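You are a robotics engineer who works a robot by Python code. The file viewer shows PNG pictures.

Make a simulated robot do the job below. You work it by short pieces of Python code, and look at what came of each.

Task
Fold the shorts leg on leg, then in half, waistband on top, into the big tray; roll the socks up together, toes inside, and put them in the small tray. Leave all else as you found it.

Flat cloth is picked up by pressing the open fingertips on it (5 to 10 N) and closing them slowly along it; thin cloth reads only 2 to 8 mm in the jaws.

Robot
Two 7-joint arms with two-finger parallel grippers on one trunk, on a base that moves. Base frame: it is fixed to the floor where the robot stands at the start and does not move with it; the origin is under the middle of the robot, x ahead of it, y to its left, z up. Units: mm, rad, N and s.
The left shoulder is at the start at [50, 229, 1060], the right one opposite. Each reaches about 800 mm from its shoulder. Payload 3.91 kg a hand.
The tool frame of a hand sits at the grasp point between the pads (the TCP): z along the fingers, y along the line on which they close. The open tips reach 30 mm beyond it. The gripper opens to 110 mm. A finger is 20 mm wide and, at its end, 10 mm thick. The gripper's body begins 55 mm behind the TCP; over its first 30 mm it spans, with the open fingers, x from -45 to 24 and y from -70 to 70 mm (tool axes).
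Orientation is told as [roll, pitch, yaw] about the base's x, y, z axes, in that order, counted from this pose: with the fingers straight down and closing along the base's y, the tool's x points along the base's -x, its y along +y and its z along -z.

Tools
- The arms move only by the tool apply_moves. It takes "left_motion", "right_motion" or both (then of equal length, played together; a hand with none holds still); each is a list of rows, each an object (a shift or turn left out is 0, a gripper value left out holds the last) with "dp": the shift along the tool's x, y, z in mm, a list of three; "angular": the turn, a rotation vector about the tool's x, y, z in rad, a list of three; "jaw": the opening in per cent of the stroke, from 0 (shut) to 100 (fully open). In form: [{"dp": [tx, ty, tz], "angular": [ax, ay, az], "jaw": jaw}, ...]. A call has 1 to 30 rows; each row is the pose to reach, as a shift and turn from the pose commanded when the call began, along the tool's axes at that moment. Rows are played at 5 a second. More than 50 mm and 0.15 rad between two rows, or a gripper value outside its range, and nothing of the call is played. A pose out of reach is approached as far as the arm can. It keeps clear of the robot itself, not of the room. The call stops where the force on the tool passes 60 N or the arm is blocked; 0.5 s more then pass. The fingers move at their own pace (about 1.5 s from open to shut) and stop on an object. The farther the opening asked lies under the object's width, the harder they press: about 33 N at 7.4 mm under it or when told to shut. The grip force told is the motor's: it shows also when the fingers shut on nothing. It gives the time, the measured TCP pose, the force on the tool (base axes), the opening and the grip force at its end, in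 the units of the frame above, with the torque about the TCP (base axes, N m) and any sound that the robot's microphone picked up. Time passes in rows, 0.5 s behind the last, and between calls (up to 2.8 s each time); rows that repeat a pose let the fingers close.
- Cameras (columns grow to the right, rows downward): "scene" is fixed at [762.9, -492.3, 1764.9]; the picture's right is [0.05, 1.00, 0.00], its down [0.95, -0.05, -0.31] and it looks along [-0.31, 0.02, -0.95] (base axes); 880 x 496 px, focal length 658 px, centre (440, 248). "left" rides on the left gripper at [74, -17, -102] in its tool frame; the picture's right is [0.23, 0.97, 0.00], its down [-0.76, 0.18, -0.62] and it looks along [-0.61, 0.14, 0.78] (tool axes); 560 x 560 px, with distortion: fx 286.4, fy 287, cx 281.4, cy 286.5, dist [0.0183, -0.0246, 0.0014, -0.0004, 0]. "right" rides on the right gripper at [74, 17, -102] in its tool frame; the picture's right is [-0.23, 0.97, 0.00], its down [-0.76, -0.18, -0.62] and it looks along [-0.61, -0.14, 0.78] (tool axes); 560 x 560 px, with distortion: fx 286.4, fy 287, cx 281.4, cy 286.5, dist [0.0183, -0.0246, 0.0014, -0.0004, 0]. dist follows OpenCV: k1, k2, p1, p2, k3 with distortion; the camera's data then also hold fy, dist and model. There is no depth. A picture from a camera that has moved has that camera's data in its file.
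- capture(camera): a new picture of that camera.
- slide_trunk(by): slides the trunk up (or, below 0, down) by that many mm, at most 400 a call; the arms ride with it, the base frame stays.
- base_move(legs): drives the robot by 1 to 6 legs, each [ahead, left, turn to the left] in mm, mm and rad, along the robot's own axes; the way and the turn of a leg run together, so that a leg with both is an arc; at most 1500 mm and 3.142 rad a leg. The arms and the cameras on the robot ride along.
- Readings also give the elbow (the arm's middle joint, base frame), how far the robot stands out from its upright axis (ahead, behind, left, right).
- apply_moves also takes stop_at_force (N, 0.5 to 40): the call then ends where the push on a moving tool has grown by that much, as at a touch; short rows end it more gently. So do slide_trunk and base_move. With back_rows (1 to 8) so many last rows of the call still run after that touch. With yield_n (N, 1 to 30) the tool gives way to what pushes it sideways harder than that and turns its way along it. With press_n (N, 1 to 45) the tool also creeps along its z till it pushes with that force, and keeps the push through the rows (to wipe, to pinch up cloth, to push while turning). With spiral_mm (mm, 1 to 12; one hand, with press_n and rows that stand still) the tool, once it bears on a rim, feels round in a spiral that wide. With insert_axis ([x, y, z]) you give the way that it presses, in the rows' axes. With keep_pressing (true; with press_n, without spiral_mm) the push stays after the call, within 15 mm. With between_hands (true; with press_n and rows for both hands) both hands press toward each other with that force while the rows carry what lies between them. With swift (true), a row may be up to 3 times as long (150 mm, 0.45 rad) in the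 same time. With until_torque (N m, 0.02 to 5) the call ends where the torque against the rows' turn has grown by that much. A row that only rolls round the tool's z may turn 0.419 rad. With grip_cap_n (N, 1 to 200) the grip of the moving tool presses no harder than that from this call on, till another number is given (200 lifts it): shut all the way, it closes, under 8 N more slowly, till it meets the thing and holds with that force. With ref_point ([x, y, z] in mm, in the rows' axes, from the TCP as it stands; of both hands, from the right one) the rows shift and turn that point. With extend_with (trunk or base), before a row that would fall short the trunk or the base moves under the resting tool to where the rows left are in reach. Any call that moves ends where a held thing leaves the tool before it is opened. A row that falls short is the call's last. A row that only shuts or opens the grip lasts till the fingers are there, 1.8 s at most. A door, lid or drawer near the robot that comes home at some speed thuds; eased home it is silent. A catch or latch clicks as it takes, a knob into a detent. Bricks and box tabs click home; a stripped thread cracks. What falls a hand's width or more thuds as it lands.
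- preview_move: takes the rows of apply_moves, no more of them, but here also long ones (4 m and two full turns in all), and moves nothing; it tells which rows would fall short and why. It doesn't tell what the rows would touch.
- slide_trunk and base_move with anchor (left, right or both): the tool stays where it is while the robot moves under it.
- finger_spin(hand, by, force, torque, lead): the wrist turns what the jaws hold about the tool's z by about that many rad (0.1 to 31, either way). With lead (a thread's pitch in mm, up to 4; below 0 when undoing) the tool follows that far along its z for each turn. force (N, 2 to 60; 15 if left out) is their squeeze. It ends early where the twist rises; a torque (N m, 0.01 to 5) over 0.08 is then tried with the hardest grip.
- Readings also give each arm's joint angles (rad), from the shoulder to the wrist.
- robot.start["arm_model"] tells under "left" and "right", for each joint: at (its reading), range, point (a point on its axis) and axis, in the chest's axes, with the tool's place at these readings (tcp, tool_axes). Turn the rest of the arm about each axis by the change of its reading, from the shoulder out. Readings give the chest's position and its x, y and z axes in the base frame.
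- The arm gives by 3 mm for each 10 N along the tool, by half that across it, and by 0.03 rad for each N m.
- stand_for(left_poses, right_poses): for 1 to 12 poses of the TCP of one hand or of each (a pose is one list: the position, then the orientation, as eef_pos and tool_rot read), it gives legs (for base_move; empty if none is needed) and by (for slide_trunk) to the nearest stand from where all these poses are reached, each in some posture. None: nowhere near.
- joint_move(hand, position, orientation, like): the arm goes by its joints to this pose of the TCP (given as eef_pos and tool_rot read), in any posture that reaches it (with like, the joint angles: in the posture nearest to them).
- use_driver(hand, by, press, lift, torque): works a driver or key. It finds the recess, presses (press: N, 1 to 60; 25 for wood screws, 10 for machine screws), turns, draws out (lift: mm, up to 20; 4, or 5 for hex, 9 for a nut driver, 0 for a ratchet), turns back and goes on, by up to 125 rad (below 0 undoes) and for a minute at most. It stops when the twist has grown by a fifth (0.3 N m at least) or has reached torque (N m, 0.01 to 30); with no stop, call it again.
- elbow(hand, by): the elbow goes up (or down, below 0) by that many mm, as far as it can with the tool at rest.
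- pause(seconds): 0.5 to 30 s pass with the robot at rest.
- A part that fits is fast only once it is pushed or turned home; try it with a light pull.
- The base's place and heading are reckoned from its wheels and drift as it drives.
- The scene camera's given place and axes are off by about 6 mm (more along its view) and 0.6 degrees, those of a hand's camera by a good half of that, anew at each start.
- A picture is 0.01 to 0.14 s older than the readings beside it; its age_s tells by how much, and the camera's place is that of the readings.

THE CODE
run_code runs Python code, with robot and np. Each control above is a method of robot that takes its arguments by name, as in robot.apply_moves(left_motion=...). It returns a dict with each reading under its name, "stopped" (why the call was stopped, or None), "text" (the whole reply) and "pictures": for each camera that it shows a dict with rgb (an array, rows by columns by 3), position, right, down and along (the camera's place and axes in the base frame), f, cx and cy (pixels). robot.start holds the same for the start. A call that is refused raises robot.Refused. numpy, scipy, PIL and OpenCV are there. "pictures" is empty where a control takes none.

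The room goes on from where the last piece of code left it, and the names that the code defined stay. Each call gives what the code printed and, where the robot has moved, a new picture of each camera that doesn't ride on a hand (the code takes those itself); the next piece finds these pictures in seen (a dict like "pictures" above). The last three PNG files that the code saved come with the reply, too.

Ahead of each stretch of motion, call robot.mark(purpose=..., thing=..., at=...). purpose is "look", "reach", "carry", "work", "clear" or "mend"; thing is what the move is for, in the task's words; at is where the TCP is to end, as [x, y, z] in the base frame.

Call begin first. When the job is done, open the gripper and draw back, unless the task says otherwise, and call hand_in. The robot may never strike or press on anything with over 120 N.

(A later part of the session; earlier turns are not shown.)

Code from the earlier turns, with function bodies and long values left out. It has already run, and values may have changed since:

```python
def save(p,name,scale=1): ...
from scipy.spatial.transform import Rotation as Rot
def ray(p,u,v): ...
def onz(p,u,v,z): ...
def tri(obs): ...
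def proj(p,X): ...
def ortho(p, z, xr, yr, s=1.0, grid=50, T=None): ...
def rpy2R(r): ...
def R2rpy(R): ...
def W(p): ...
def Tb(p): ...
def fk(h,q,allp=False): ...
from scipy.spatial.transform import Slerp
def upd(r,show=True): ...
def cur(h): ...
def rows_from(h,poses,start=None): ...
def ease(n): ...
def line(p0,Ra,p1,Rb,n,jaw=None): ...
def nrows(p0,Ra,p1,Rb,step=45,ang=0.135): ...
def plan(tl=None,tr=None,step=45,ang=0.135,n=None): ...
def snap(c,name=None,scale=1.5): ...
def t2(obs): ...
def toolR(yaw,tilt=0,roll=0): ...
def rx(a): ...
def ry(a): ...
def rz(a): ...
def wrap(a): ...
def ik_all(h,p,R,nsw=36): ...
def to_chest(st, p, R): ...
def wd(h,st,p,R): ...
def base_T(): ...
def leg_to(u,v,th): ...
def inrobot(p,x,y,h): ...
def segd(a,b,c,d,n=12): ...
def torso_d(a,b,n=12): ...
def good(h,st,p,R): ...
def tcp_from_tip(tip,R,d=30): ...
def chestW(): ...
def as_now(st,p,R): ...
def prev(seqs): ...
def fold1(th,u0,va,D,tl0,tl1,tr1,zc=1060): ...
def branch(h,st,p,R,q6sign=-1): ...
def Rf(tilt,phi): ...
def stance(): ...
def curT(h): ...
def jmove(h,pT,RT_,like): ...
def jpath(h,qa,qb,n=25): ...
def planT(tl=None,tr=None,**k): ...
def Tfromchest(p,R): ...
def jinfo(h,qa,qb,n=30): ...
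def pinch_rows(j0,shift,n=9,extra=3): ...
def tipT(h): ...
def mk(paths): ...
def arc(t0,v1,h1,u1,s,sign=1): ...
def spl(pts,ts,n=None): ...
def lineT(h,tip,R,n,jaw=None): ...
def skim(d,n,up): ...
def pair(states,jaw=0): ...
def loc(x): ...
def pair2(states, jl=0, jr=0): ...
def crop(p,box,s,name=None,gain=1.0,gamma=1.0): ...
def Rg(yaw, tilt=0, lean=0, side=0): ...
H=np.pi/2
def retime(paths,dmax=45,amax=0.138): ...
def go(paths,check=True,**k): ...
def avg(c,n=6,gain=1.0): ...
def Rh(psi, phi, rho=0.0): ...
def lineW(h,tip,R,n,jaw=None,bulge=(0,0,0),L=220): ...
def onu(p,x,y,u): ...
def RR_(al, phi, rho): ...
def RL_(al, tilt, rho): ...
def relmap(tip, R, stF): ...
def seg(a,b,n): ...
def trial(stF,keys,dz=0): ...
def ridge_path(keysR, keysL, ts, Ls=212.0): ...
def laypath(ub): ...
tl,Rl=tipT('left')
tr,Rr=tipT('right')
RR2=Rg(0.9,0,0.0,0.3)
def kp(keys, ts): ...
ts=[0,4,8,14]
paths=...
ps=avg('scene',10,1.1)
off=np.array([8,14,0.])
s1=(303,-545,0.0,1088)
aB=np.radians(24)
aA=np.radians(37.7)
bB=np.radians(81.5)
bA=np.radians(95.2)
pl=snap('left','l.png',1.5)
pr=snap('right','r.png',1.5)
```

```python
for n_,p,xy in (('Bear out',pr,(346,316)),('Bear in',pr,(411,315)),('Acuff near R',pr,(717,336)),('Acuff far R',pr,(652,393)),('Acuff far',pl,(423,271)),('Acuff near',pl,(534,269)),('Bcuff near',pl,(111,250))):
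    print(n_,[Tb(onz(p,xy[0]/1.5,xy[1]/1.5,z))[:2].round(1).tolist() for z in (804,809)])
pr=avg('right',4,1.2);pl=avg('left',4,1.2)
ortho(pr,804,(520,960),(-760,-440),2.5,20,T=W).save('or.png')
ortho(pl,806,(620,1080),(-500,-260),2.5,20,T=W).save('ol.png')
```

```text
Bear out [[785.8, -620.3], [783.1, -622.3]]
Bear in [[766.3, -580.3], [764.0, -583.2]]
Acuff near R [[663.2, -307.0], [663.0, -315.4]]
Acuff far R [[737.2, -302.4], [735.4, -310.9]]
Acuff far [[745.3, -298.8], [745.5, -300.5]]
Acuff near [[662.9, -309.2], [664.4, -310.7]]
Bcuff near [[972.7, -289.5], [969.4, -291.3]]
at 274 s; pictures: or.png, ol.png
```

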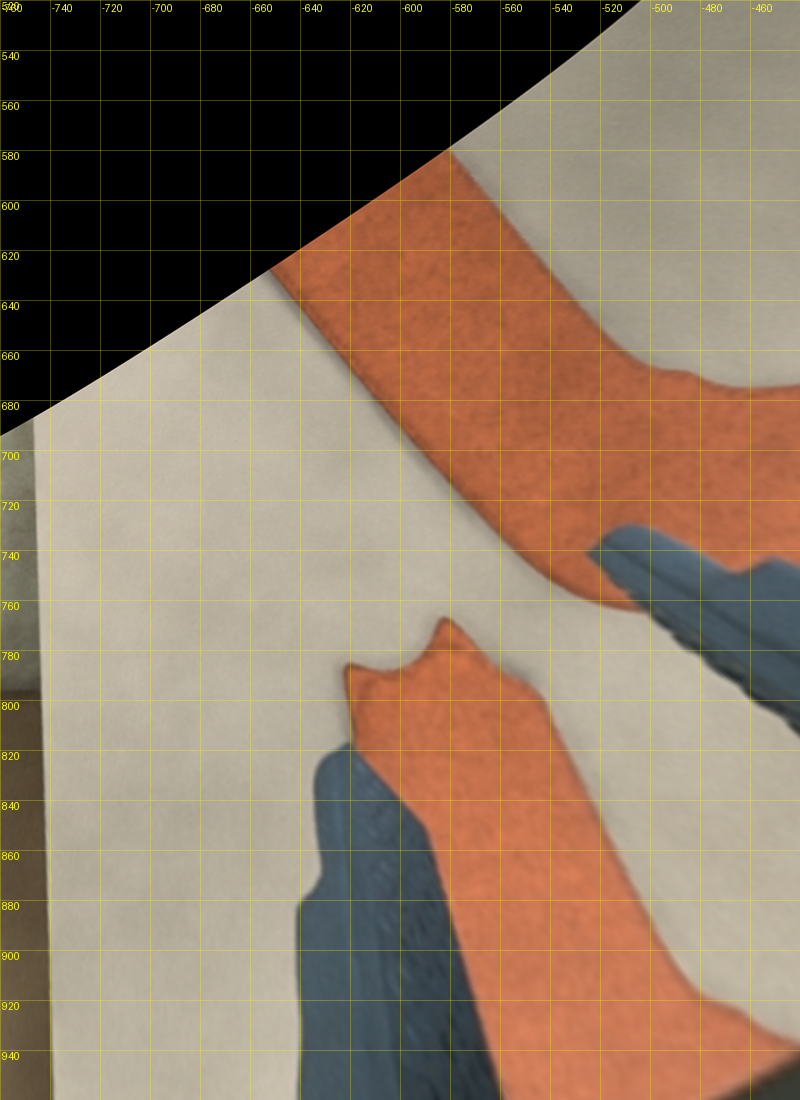

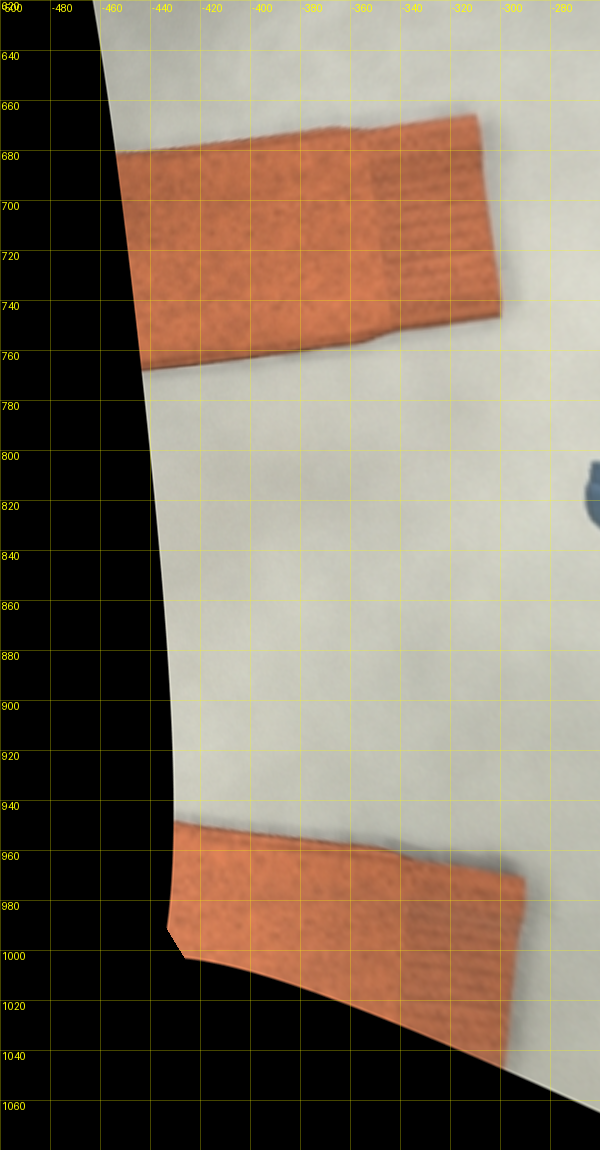

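```python
aB,aA,bB,bA=np.radians([25.5,39,83,96.5])
RtB=Rg(aB+H);RcB=Rg(bB-H,0.5)
robot.mark(purpose='reach',thing='socks',at=W([819,-581,835]).tolist())
n=14
paths={'right':lineT('right',[819,-581,830],RtB,n,37),'left':lineT('left',[1010,-331,836],RcB,n,37)}
r=go(paths)
for h in ('left','right'): print(h,tipT(h)[0].round(1))
pr=avg('right',3,1.2);pl=avg('left',3,1.2)
ortho(pr,805,(740,900),(-660,-480),5,20,T=W).save('or.png')
ortho(pl,808,(920,1100),(-440,-260),5,20,T=W).save('ol.png')
save(pl,'l.png',1.5)
```

```text
t 277.0 stopped None
  left T [ 996.  -329.3  861.7] rpyT [-0.004 -0.501 -0.122] F [-0.7 -0.2  0. ] w 41.1 g 0.0 q [1.599, 0.297, -1.894, 0.864, 1.559, -0.897, 0.508] elbT [ 642. -188. 1090.]
  right T [ 818.3 -580.4  859.8] rpyT [2.000e-03 2.000e-03 2.014e+00] F [-0.2  0.1  0.3] w 41.0 g 0.1 q [1.361, 0.391, -1.372, 1.389, 1.358, -1.653, -1.031] elbT [ 636. -818. 1030.]
  chestT [ 293.4 -493.4 1087.7] base [63.2, -567.4, -0.411] out [730.0, 300.0, 370.0, 400.0]
left [1010.3 -331.2  835.4]
right [ 818.3 -580.5  829.8]
at 277 s; pictures: scene, or.png, ol.png, l.png
```

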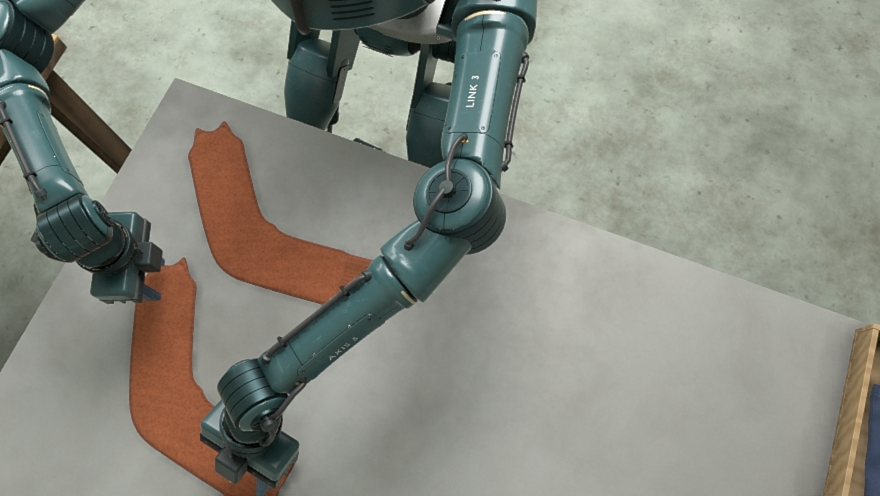

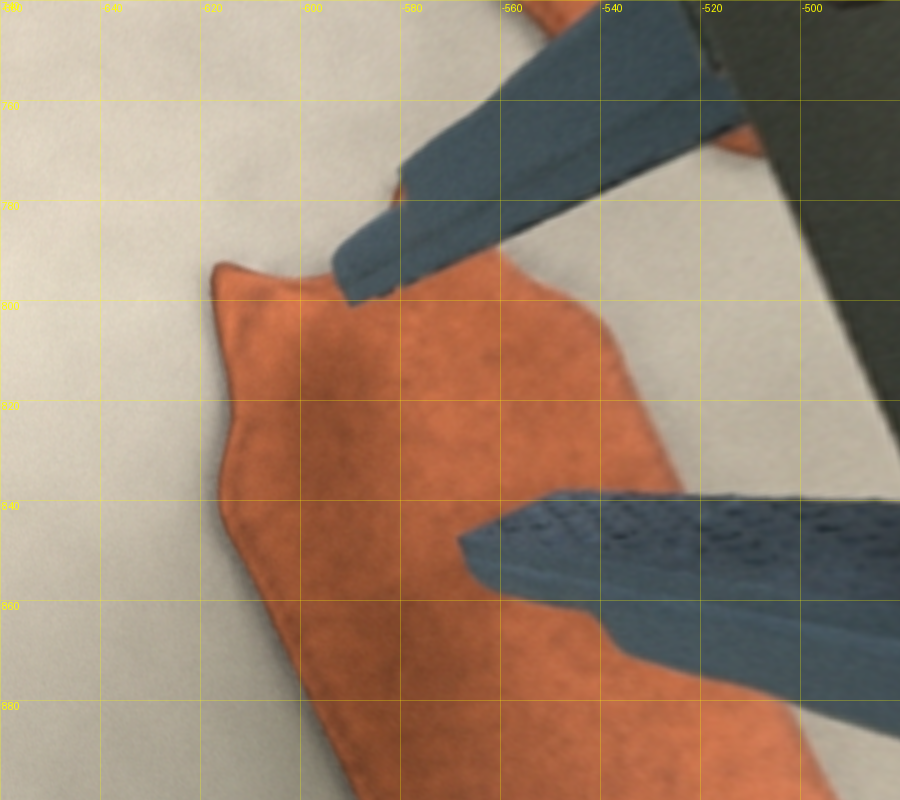

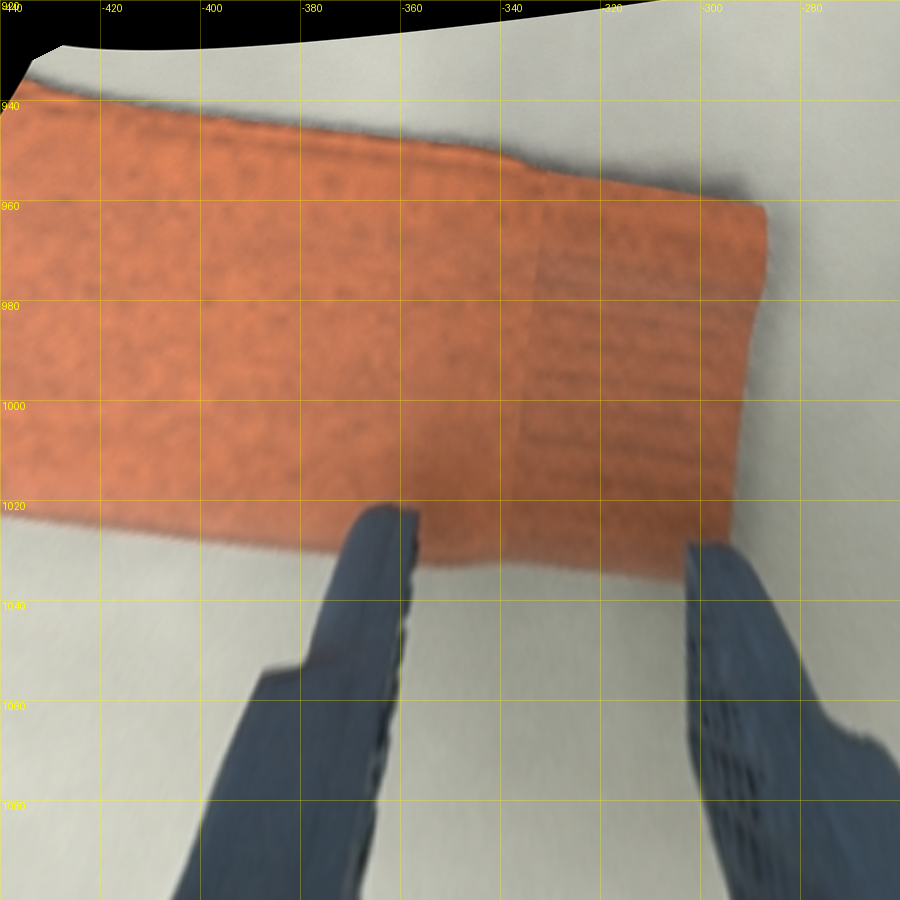

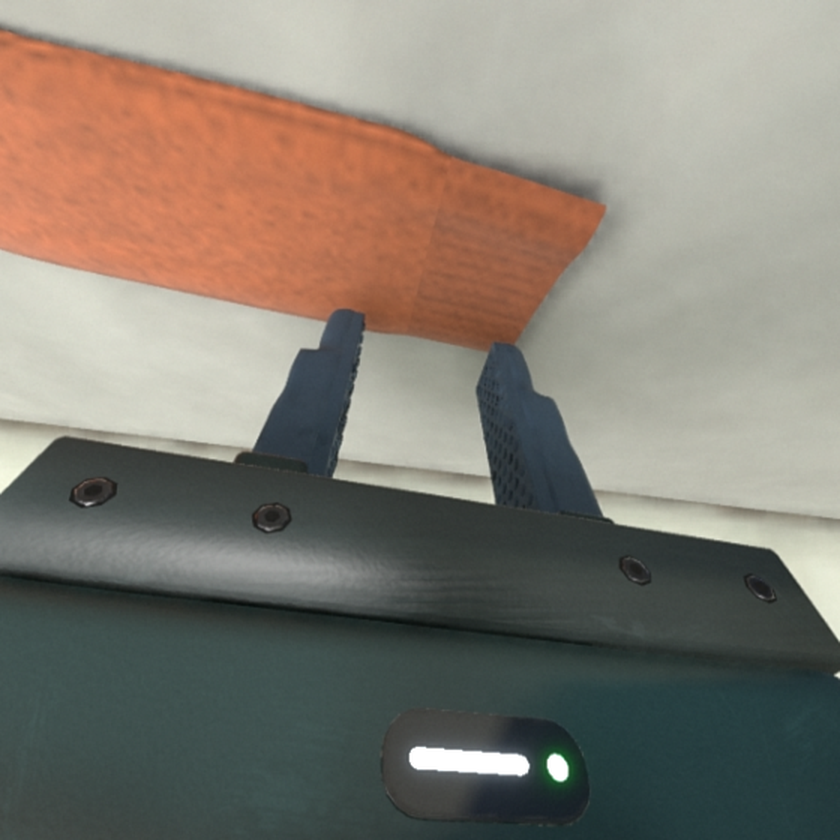

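```python
r=go({'right':lineT('right',[823,-578,808],RtB,3,37),'left':lineT('left',[1008,-331,812],RcB,3,37)},check=False)
r=upd(robot.apply_moves(left_motion=[{'dp':[0,0,0]}]*4,right_motion=[{'dp':[0,0,0]}]*4,press_n=7,keep_pressing=True))
for h in ('left','right'): print(h,tipT(h)[0].round(1))
robot.mark(purpose='work',thing='socks',at=W([838,-571,833]).tolist())
sR=17*np.sign(RtB[:2,1]@[np.cos(aB),np.sin(aB)]);sL=-17*np.sign(RcB[:2,1]@[np.cos(bB),np.sin(bB)]);print(sR,sL)
r=upd(robot.apply_moves(left_motion=pinch_rows(37,sL,7,2),right_motion=pinch_rows(37,sR,7,2),press_n=7))
for h in ('left','right'): print(h,tipT(h)[0].round(1))
pl=snap('left','l.png',1.5);pr=snap('right','r.png',1.5)
```

```text
t 278.0 stopped None
  left T [ 992.9 -328.9  838.8] rpyT [ 0.007 -0.497 -0.125] F [-0.5 -0.3 -0.2] w 41.1 g 0.1 q [1.573, 0.286, -1.939, 0.859, 1.56, -0.852, 0.527] elbT [ 642. -191. 1082.]
  right T [ 823.6 -578.7  838.8] rpyT [2.000e-03 2.000e-03 2.012e+00] F [-0.1  0.2  0.4] w 41.0 g 0.0 q [1.344, 0.375, -1.414, 1.344, 1.349, -1.597, -1.049] elbT [ 636. -813. 1026.]
  chestT [ 293.4 -493.5 1089.2] base [63.2, -567.4, -0.411] out [730.0, 300.0, 370.0, 390.0]
t 279.1 stopped None
  left T [ 996.1 -329.4  836.4] rpyT [ 0.005 -0.501 -0.126] F [-1.8 -0.1  4.9] w 41.1 g 0.0 q [1.557, 0.269, -1.929, 0.82, 1.567, -0.846, 0.503] elbT [ 643. -195. 1078.]
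  right T [ 823.4 -578.1  833.1] rpyT [-4.00e-03  2.00e-03  2.02e+00] F [-0.6 -0.5  7.3] w 41.0 g 0.1 q [1.333, 0.374, -1.415, 1.34, 1.339, -1.583, -1.058] elbT [ 635. -813. 1023.]
  chestT [ 292.2 -493.5 1089.3] base [63.2, -567.4, -0.411] out [730.0, 300.0, 360.0, 390.0]
left [1010.5 -331.1  810.1]
right [ 823.6 -578.1  803.1]
-17.0 -17.0
t 281.2 stopped None
  left T [ 996.5 -345.1  836.3] rpyT [ 0.009 -0.504 -0.12 ] F [-1.   1.5  6.9] w 3.1 g 33.1 q [1.553, 0.232, -1.927, 0.803, 1.548, -0.855, 0.539] elbT [ 645. -207. 1077.]
  right T [ 837.9 -570.4  833.1] rpyT [0.    0.    2.021] F [-2.4 -0.7  7.5] w 3.2 g 33.3 q [1.342, 0.319, -1.412, 1.239, 1.34, -1.581, -1.107] elbT [ 641. -796. 1024.]
  chestT [ 292.  -493.3 1089.2] base [63.2, -567.4, -0.411] out [730.0, 300.0, 350.0, 380.0]
left [1010.9 -346.6  810. ]
right [ 837.9 -570.4  803.1]
at 281 s; pictures: scene, l.png, r.png
```

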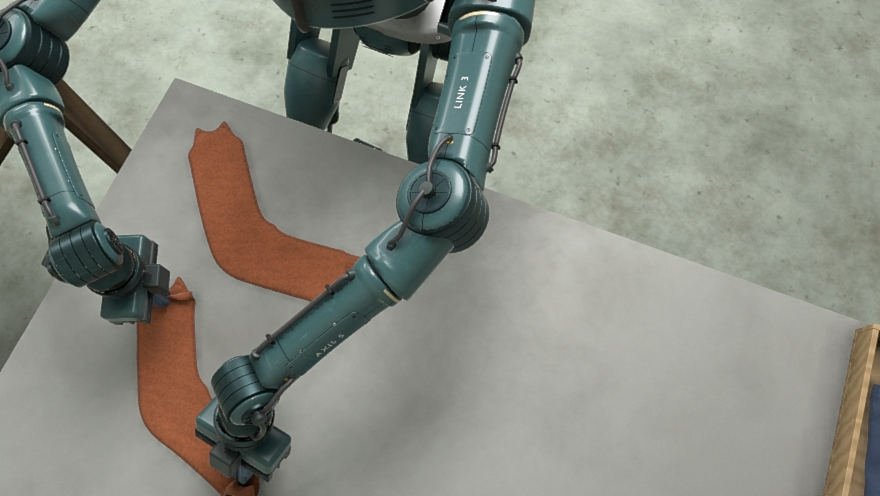

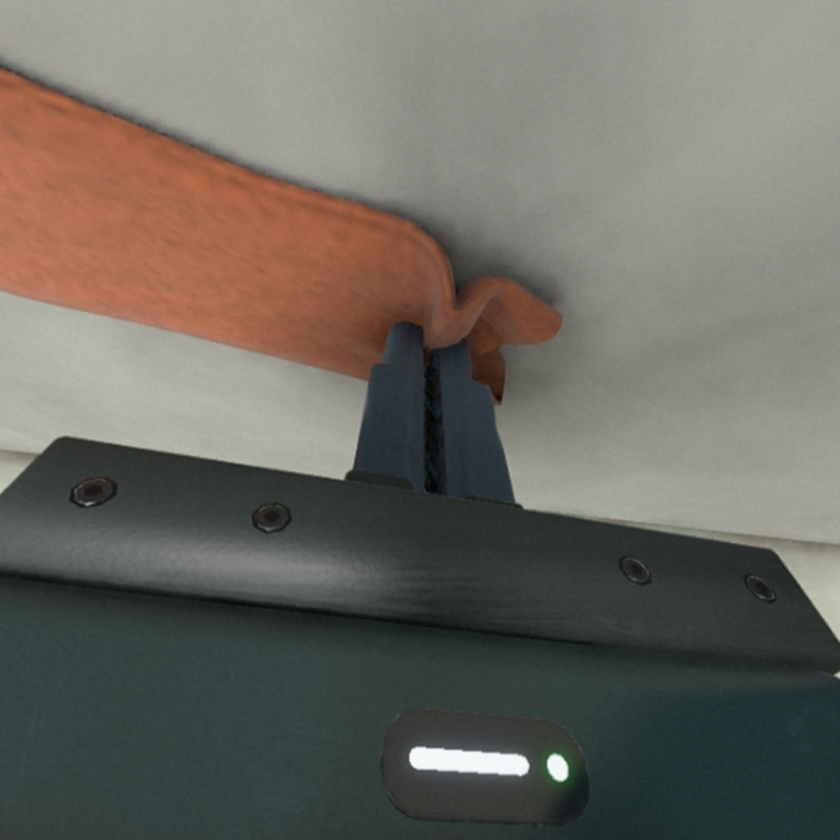

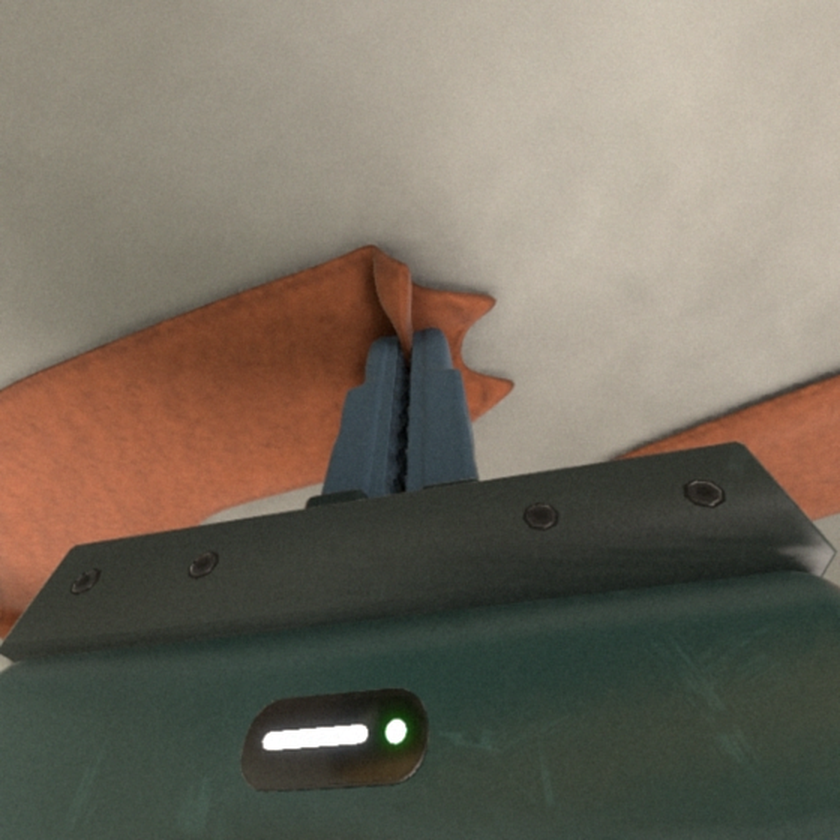

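```python
robot.mark(purpose='carry',thing='socks',at=W([602,-610,838]).tolist())
tl,Rl=tipT('left'); tr,Rr=tipT('right')
nA=np.array([0.915,-0.404,0]);fR=np.array([602,-610,808.]);fL=np.array([713,-358,815.]);up=np.array([0,0,1.])
RtA=Rg(aA+H);RcA=Rg(bA-H,0.35)
def mix(Ra,Rb,s): return Slerp([0,1],Rot.from_matrix([Ra,Rb]))(s).as_matrix()
kR=[(tr,Rr),(tr+[-55,0,68],mix(Rr,RtA,0.3)),(fR+78*nA+88*up,mix(Rr,RtA,0.9)),(fR+33*nA+42*up,RtA),(fR,RtA)]
kL=[(tl,Rl),(tl+[-70,2,68],mix(Rl,RcA,0.3)),(fL+78*nA+88*up,mix(Rl,RcA,0.9)),(fL+33*nA+42*up,RcA),(fL,RcA)]
r=go(ridge_path(kR,kL,[0,5,11,14,19]))
for h in ('left','right'): print(h,tipT(h)[0].round(1))
pl=snap('left','l.png',1.5);pr=snap('right','r.png',1.5)
ps=avg('scene',3,1.1)
ortho(ps,806,(440,900),(-780,-260),2.4,20,T=W).save('os.png')
```

```text
t 285.5 stopped None
  left T [ 702.2 -359.5  839.9] rpyT [-0.007 -0.346  0.112] F [ 0.3 -0.3  1.7] w 2.9 g 33.1 q [1.834, 0.609, -2.115, 2.161, 1.157, -1.159, 1.758] elbT [ 596.  -97. 1148.]
  right T [ 603.2 -610.   836.5] rpyT [-0.007  0.     2.246] F [ 0.9 -0.6  5.8] w 3.2 g 33.1 q [1.203, 0.726, -1.438, 2.3, 1.283, -1.662, -0.691] elbT [ 578. -909. 1004.]
  chestT [ 293.2 -493.6 1089.2] base [63.2, -567.4, -0.411] out [430.0, 300.0, 460.0, 480.0]
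left [ 712.4 -358.6  811.7]
right [ 603.3 -609.9  806.5]
at 290 s; pictures: scene, l.png, r.png, os.png
```

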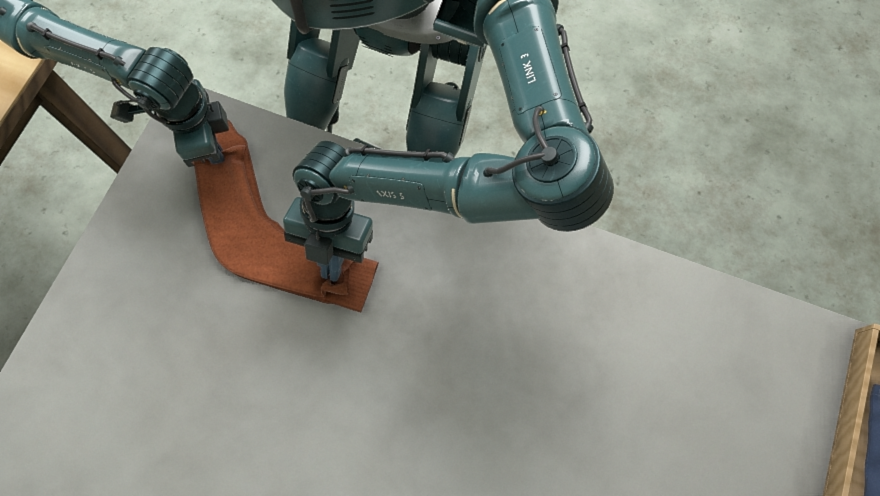

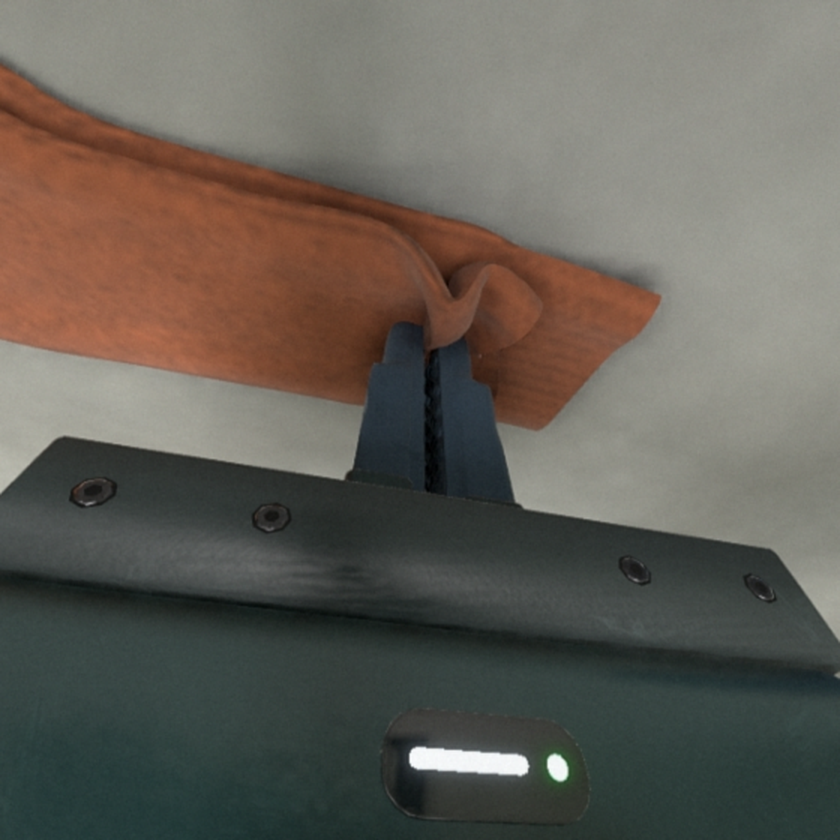

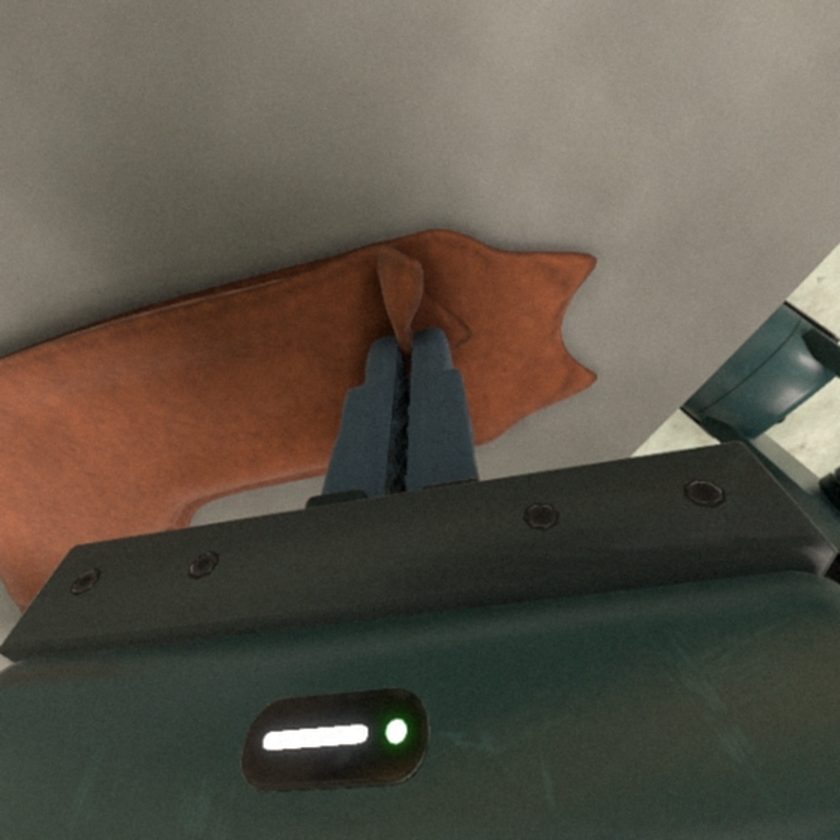

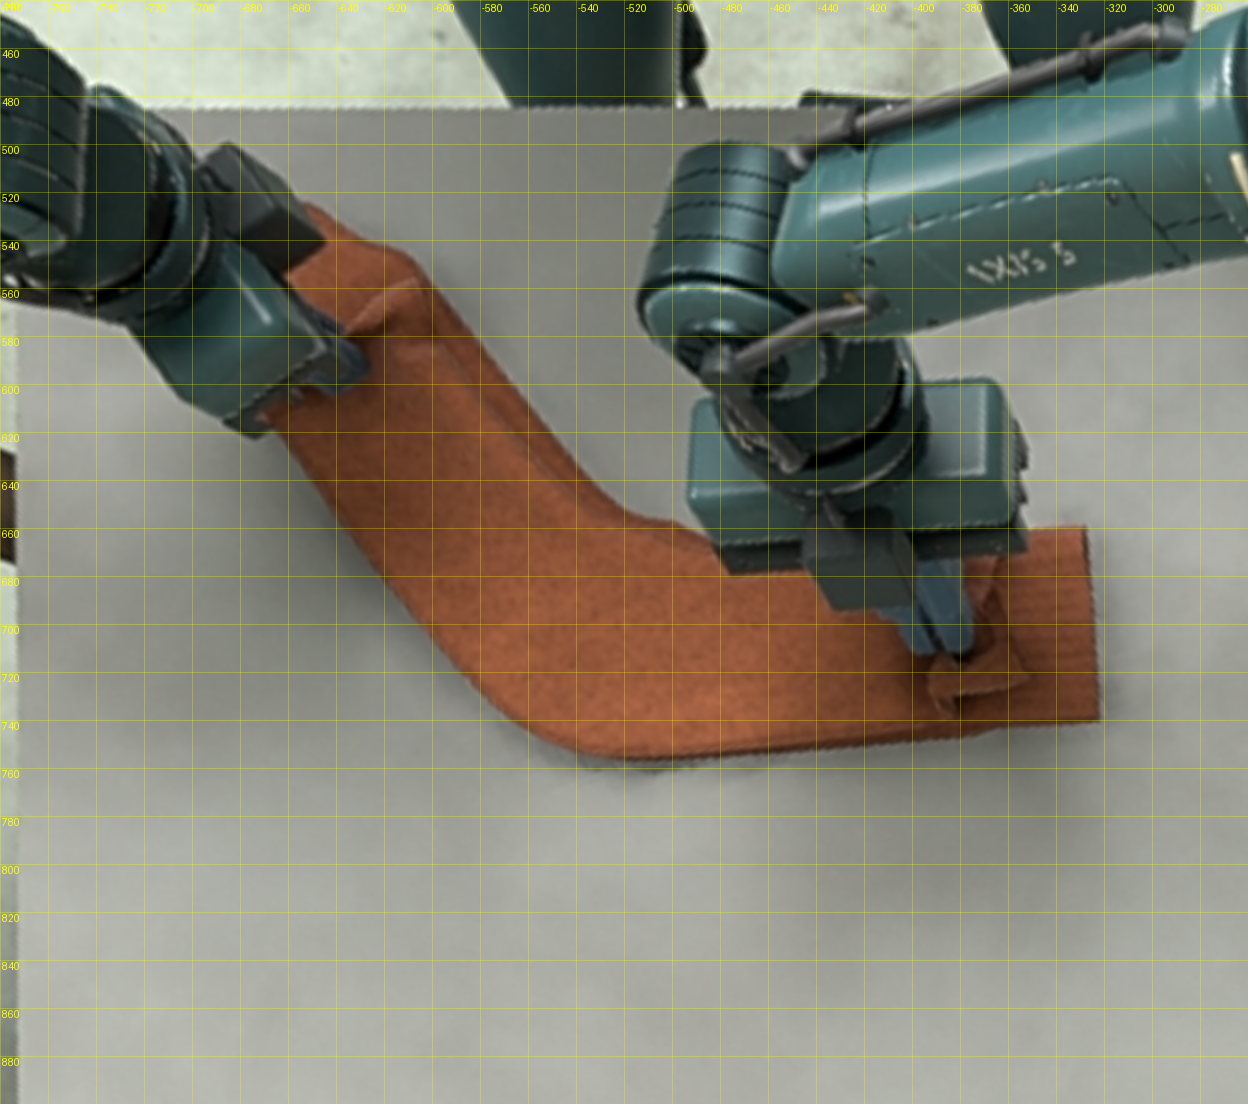

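```python
pr=avg('right',6,1.0);crop(pr,(200,130,420,320),5,'r.png',1.9,0.9)
pl=avg('left',6,1.0);crop(pl,(230,120,460,310),5,'l.png',1.6,0.9)
```

```text
at 294 s; pictures: r.png, l.png
```

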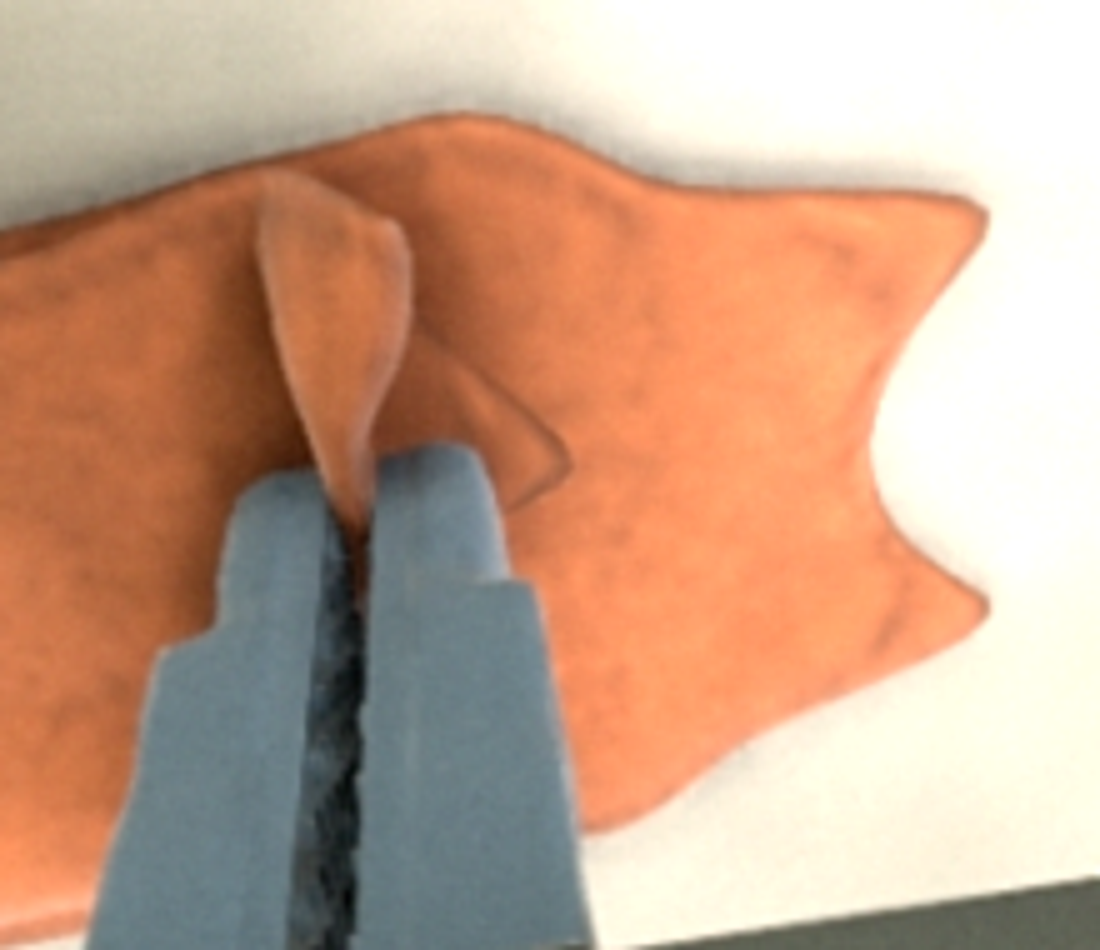

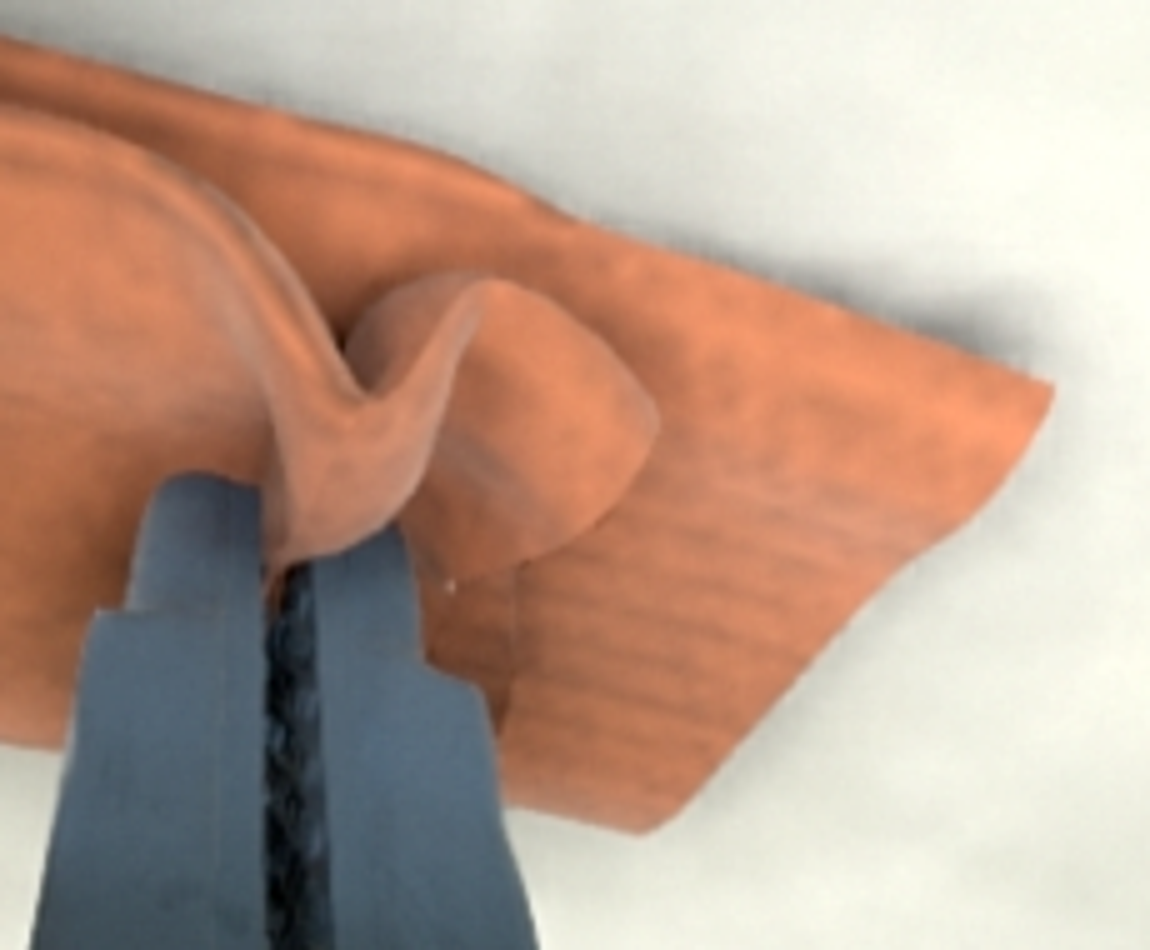

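```python
robot.mark(purpose='clear',thing='socks',at=W([585,-625,900]).tolist())
def unpinch(j1,shift,n=6): return [{'dp':[0,shift*(i+1)/n,0],'jaw':float(3+(j1-3)*(i+1)/n)} for i in range(n)]+[{'dp':[0,shift,0],'jaw':float(j1)}]
r=upd(robot.apply_moves(left_motion=unpinch(42,20),right_motion=unpinch(44,21),press_n=2))
tl,Rl=tipT('left'); tr,Rr=tipT('right');print(tl,tr)
r=go({'left':line(tl,Rl,tl+[0,0,45],Rl,3,42),'right':line(tr,Rr,tr+[0,0,45],Rr,3,44)},check=False)
pl=snap('left','l.png',1.5);pr=avg('right',3,1.3);save(pr,'r.png',1.5)
ps=avg('scene',3,1.1)
ortho(ps,806,(440,900),(-780,-260),2.4,20,T=W).save('os.png')
```

```text
t 295.4 stopped None
  left T [ 699.6 -339.3  839.7] rpyT [-0.004 -0.342  0.11 ] F [-0.4 -0.7  0.5] w 45.7 g 0.1 q [1.845, 0.679, -2.135, 2.19, 1.145, -1.154, 1.717] elbT [ 584.  -79. 1147.]
  right T [ 586.3 -623.2  835.7] rpyT [-0.003 -0.003  2.244] F [0.2 0.8 3. ] w 48.3 g 0.6 q [1.187, 0.782, -1.442, 2.372, 1.278, -1.658, -0.674] elbT [ 567. -923. 1004.]
  chestT [ 293.2 -493.4 1089.1] base [63.2, -567.4, -0.411] out [430.0, 300.0, 480.0, 500.0]
[ 709.65643494 -338.29918966  811.43765191] [ 586.30274371 -623.03655586  805.70027   ]
t 297.0 stopped None
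  left T [ 699.5 -339.6  884. ] rpyT [-0.004 -0.342  0.11 ] F [ 0.   0.  -0.5] w 45.7 g 0.1 q [1.934, 0.71, -2.066, 2.217, 1.279, -1.211, 1.651] elbT [ 571.  -71. 1168.]
  right T [ 586.1 -622.9  879.6] rpyT [0.    0.    2.246] F [-0.3  0.2  0.3] w 48.1 g 0.1 q [1.274, 0.77, -1.351, 2.396, 1.433, -1.731, -0.641] elbT [ 577. -920. 1024.]
  chestT [ 293.4 -493.5 1089. ] base [63.2, -567.4, -0.411] out [430.0, 300.0, 490.0, 490.0]
at 297 s; pictures: scene, l.png, r.png, os.png
```

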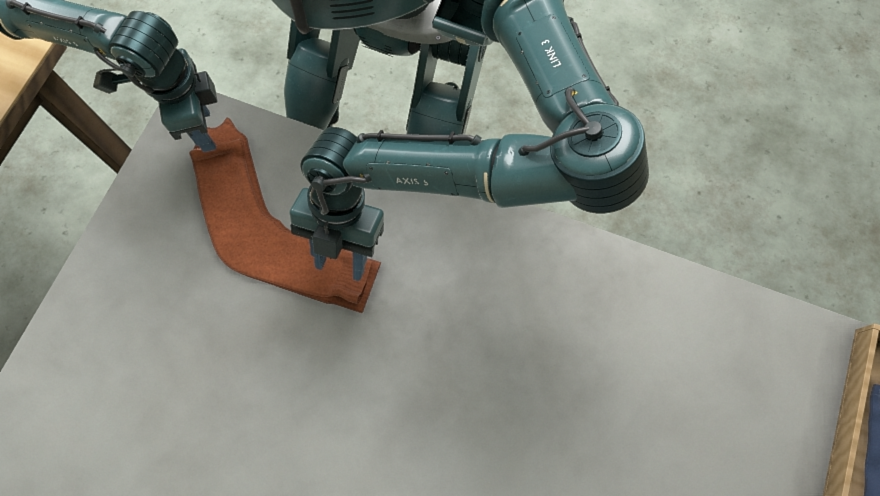

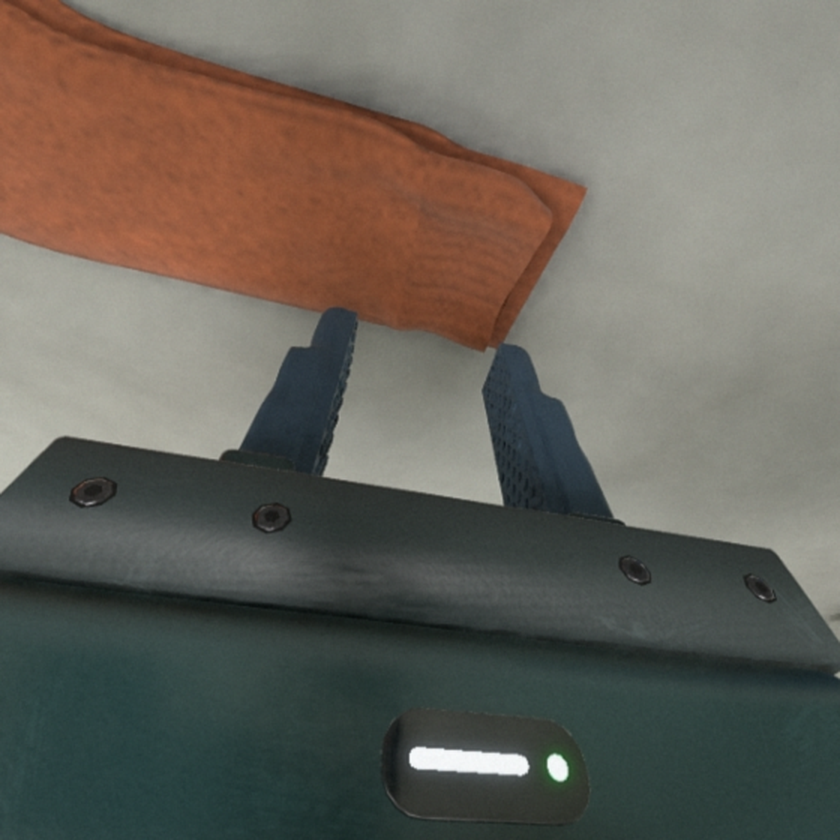

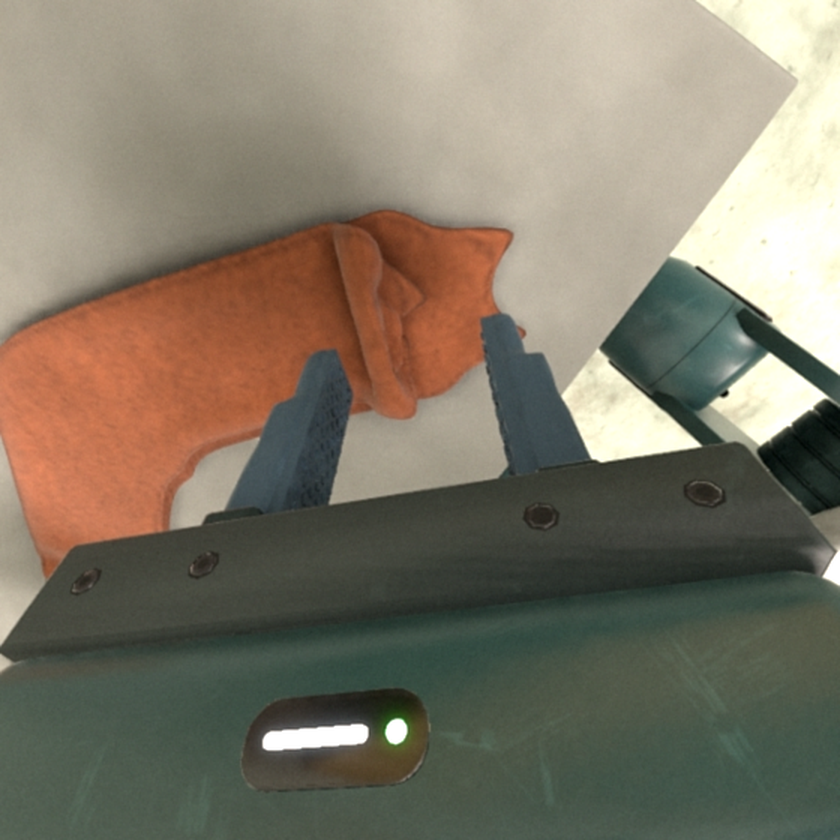

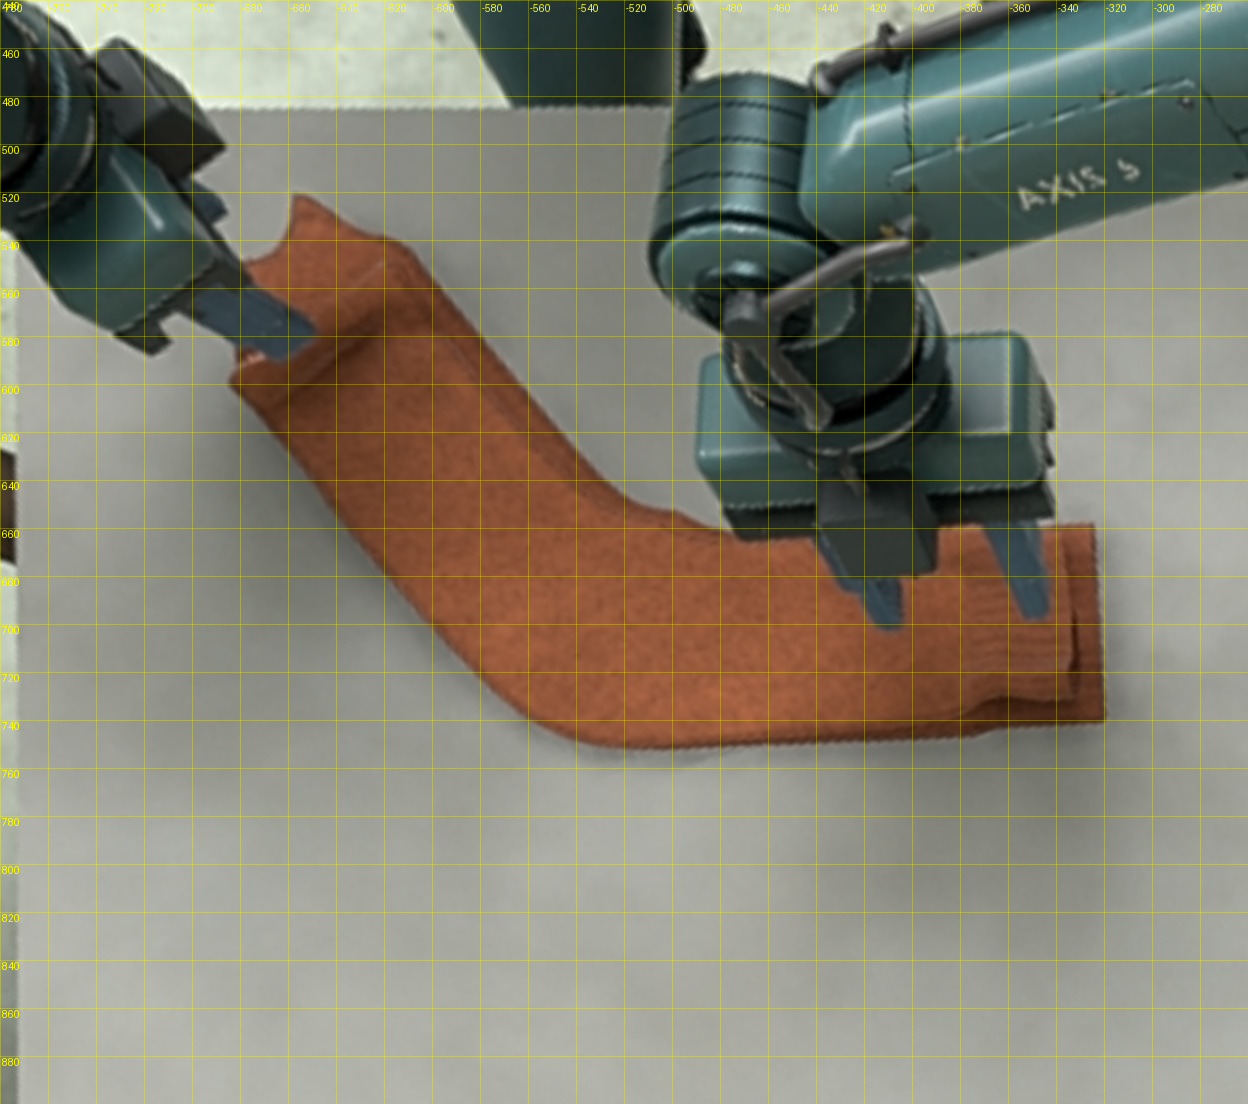

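```python
pr=avg('right',10,1.0);crop(pr,(190,120,380,300),6,'r.png',1.7,0.9)
pr2=dict(pr);pr2['rgb']=np.clip(pr['rgb']*1.6,0,255).astype(np.uint8)
ortho(pr2,808,(510,650),(-700,-550),7,10,T=W).save('or.png')
ps=avg('scene',10,1.0);crop(ps,(180,105,270,185),12,'s.png',1.7)
```

```text
at 297 s; pictures: r.png, or.png, s.png
```

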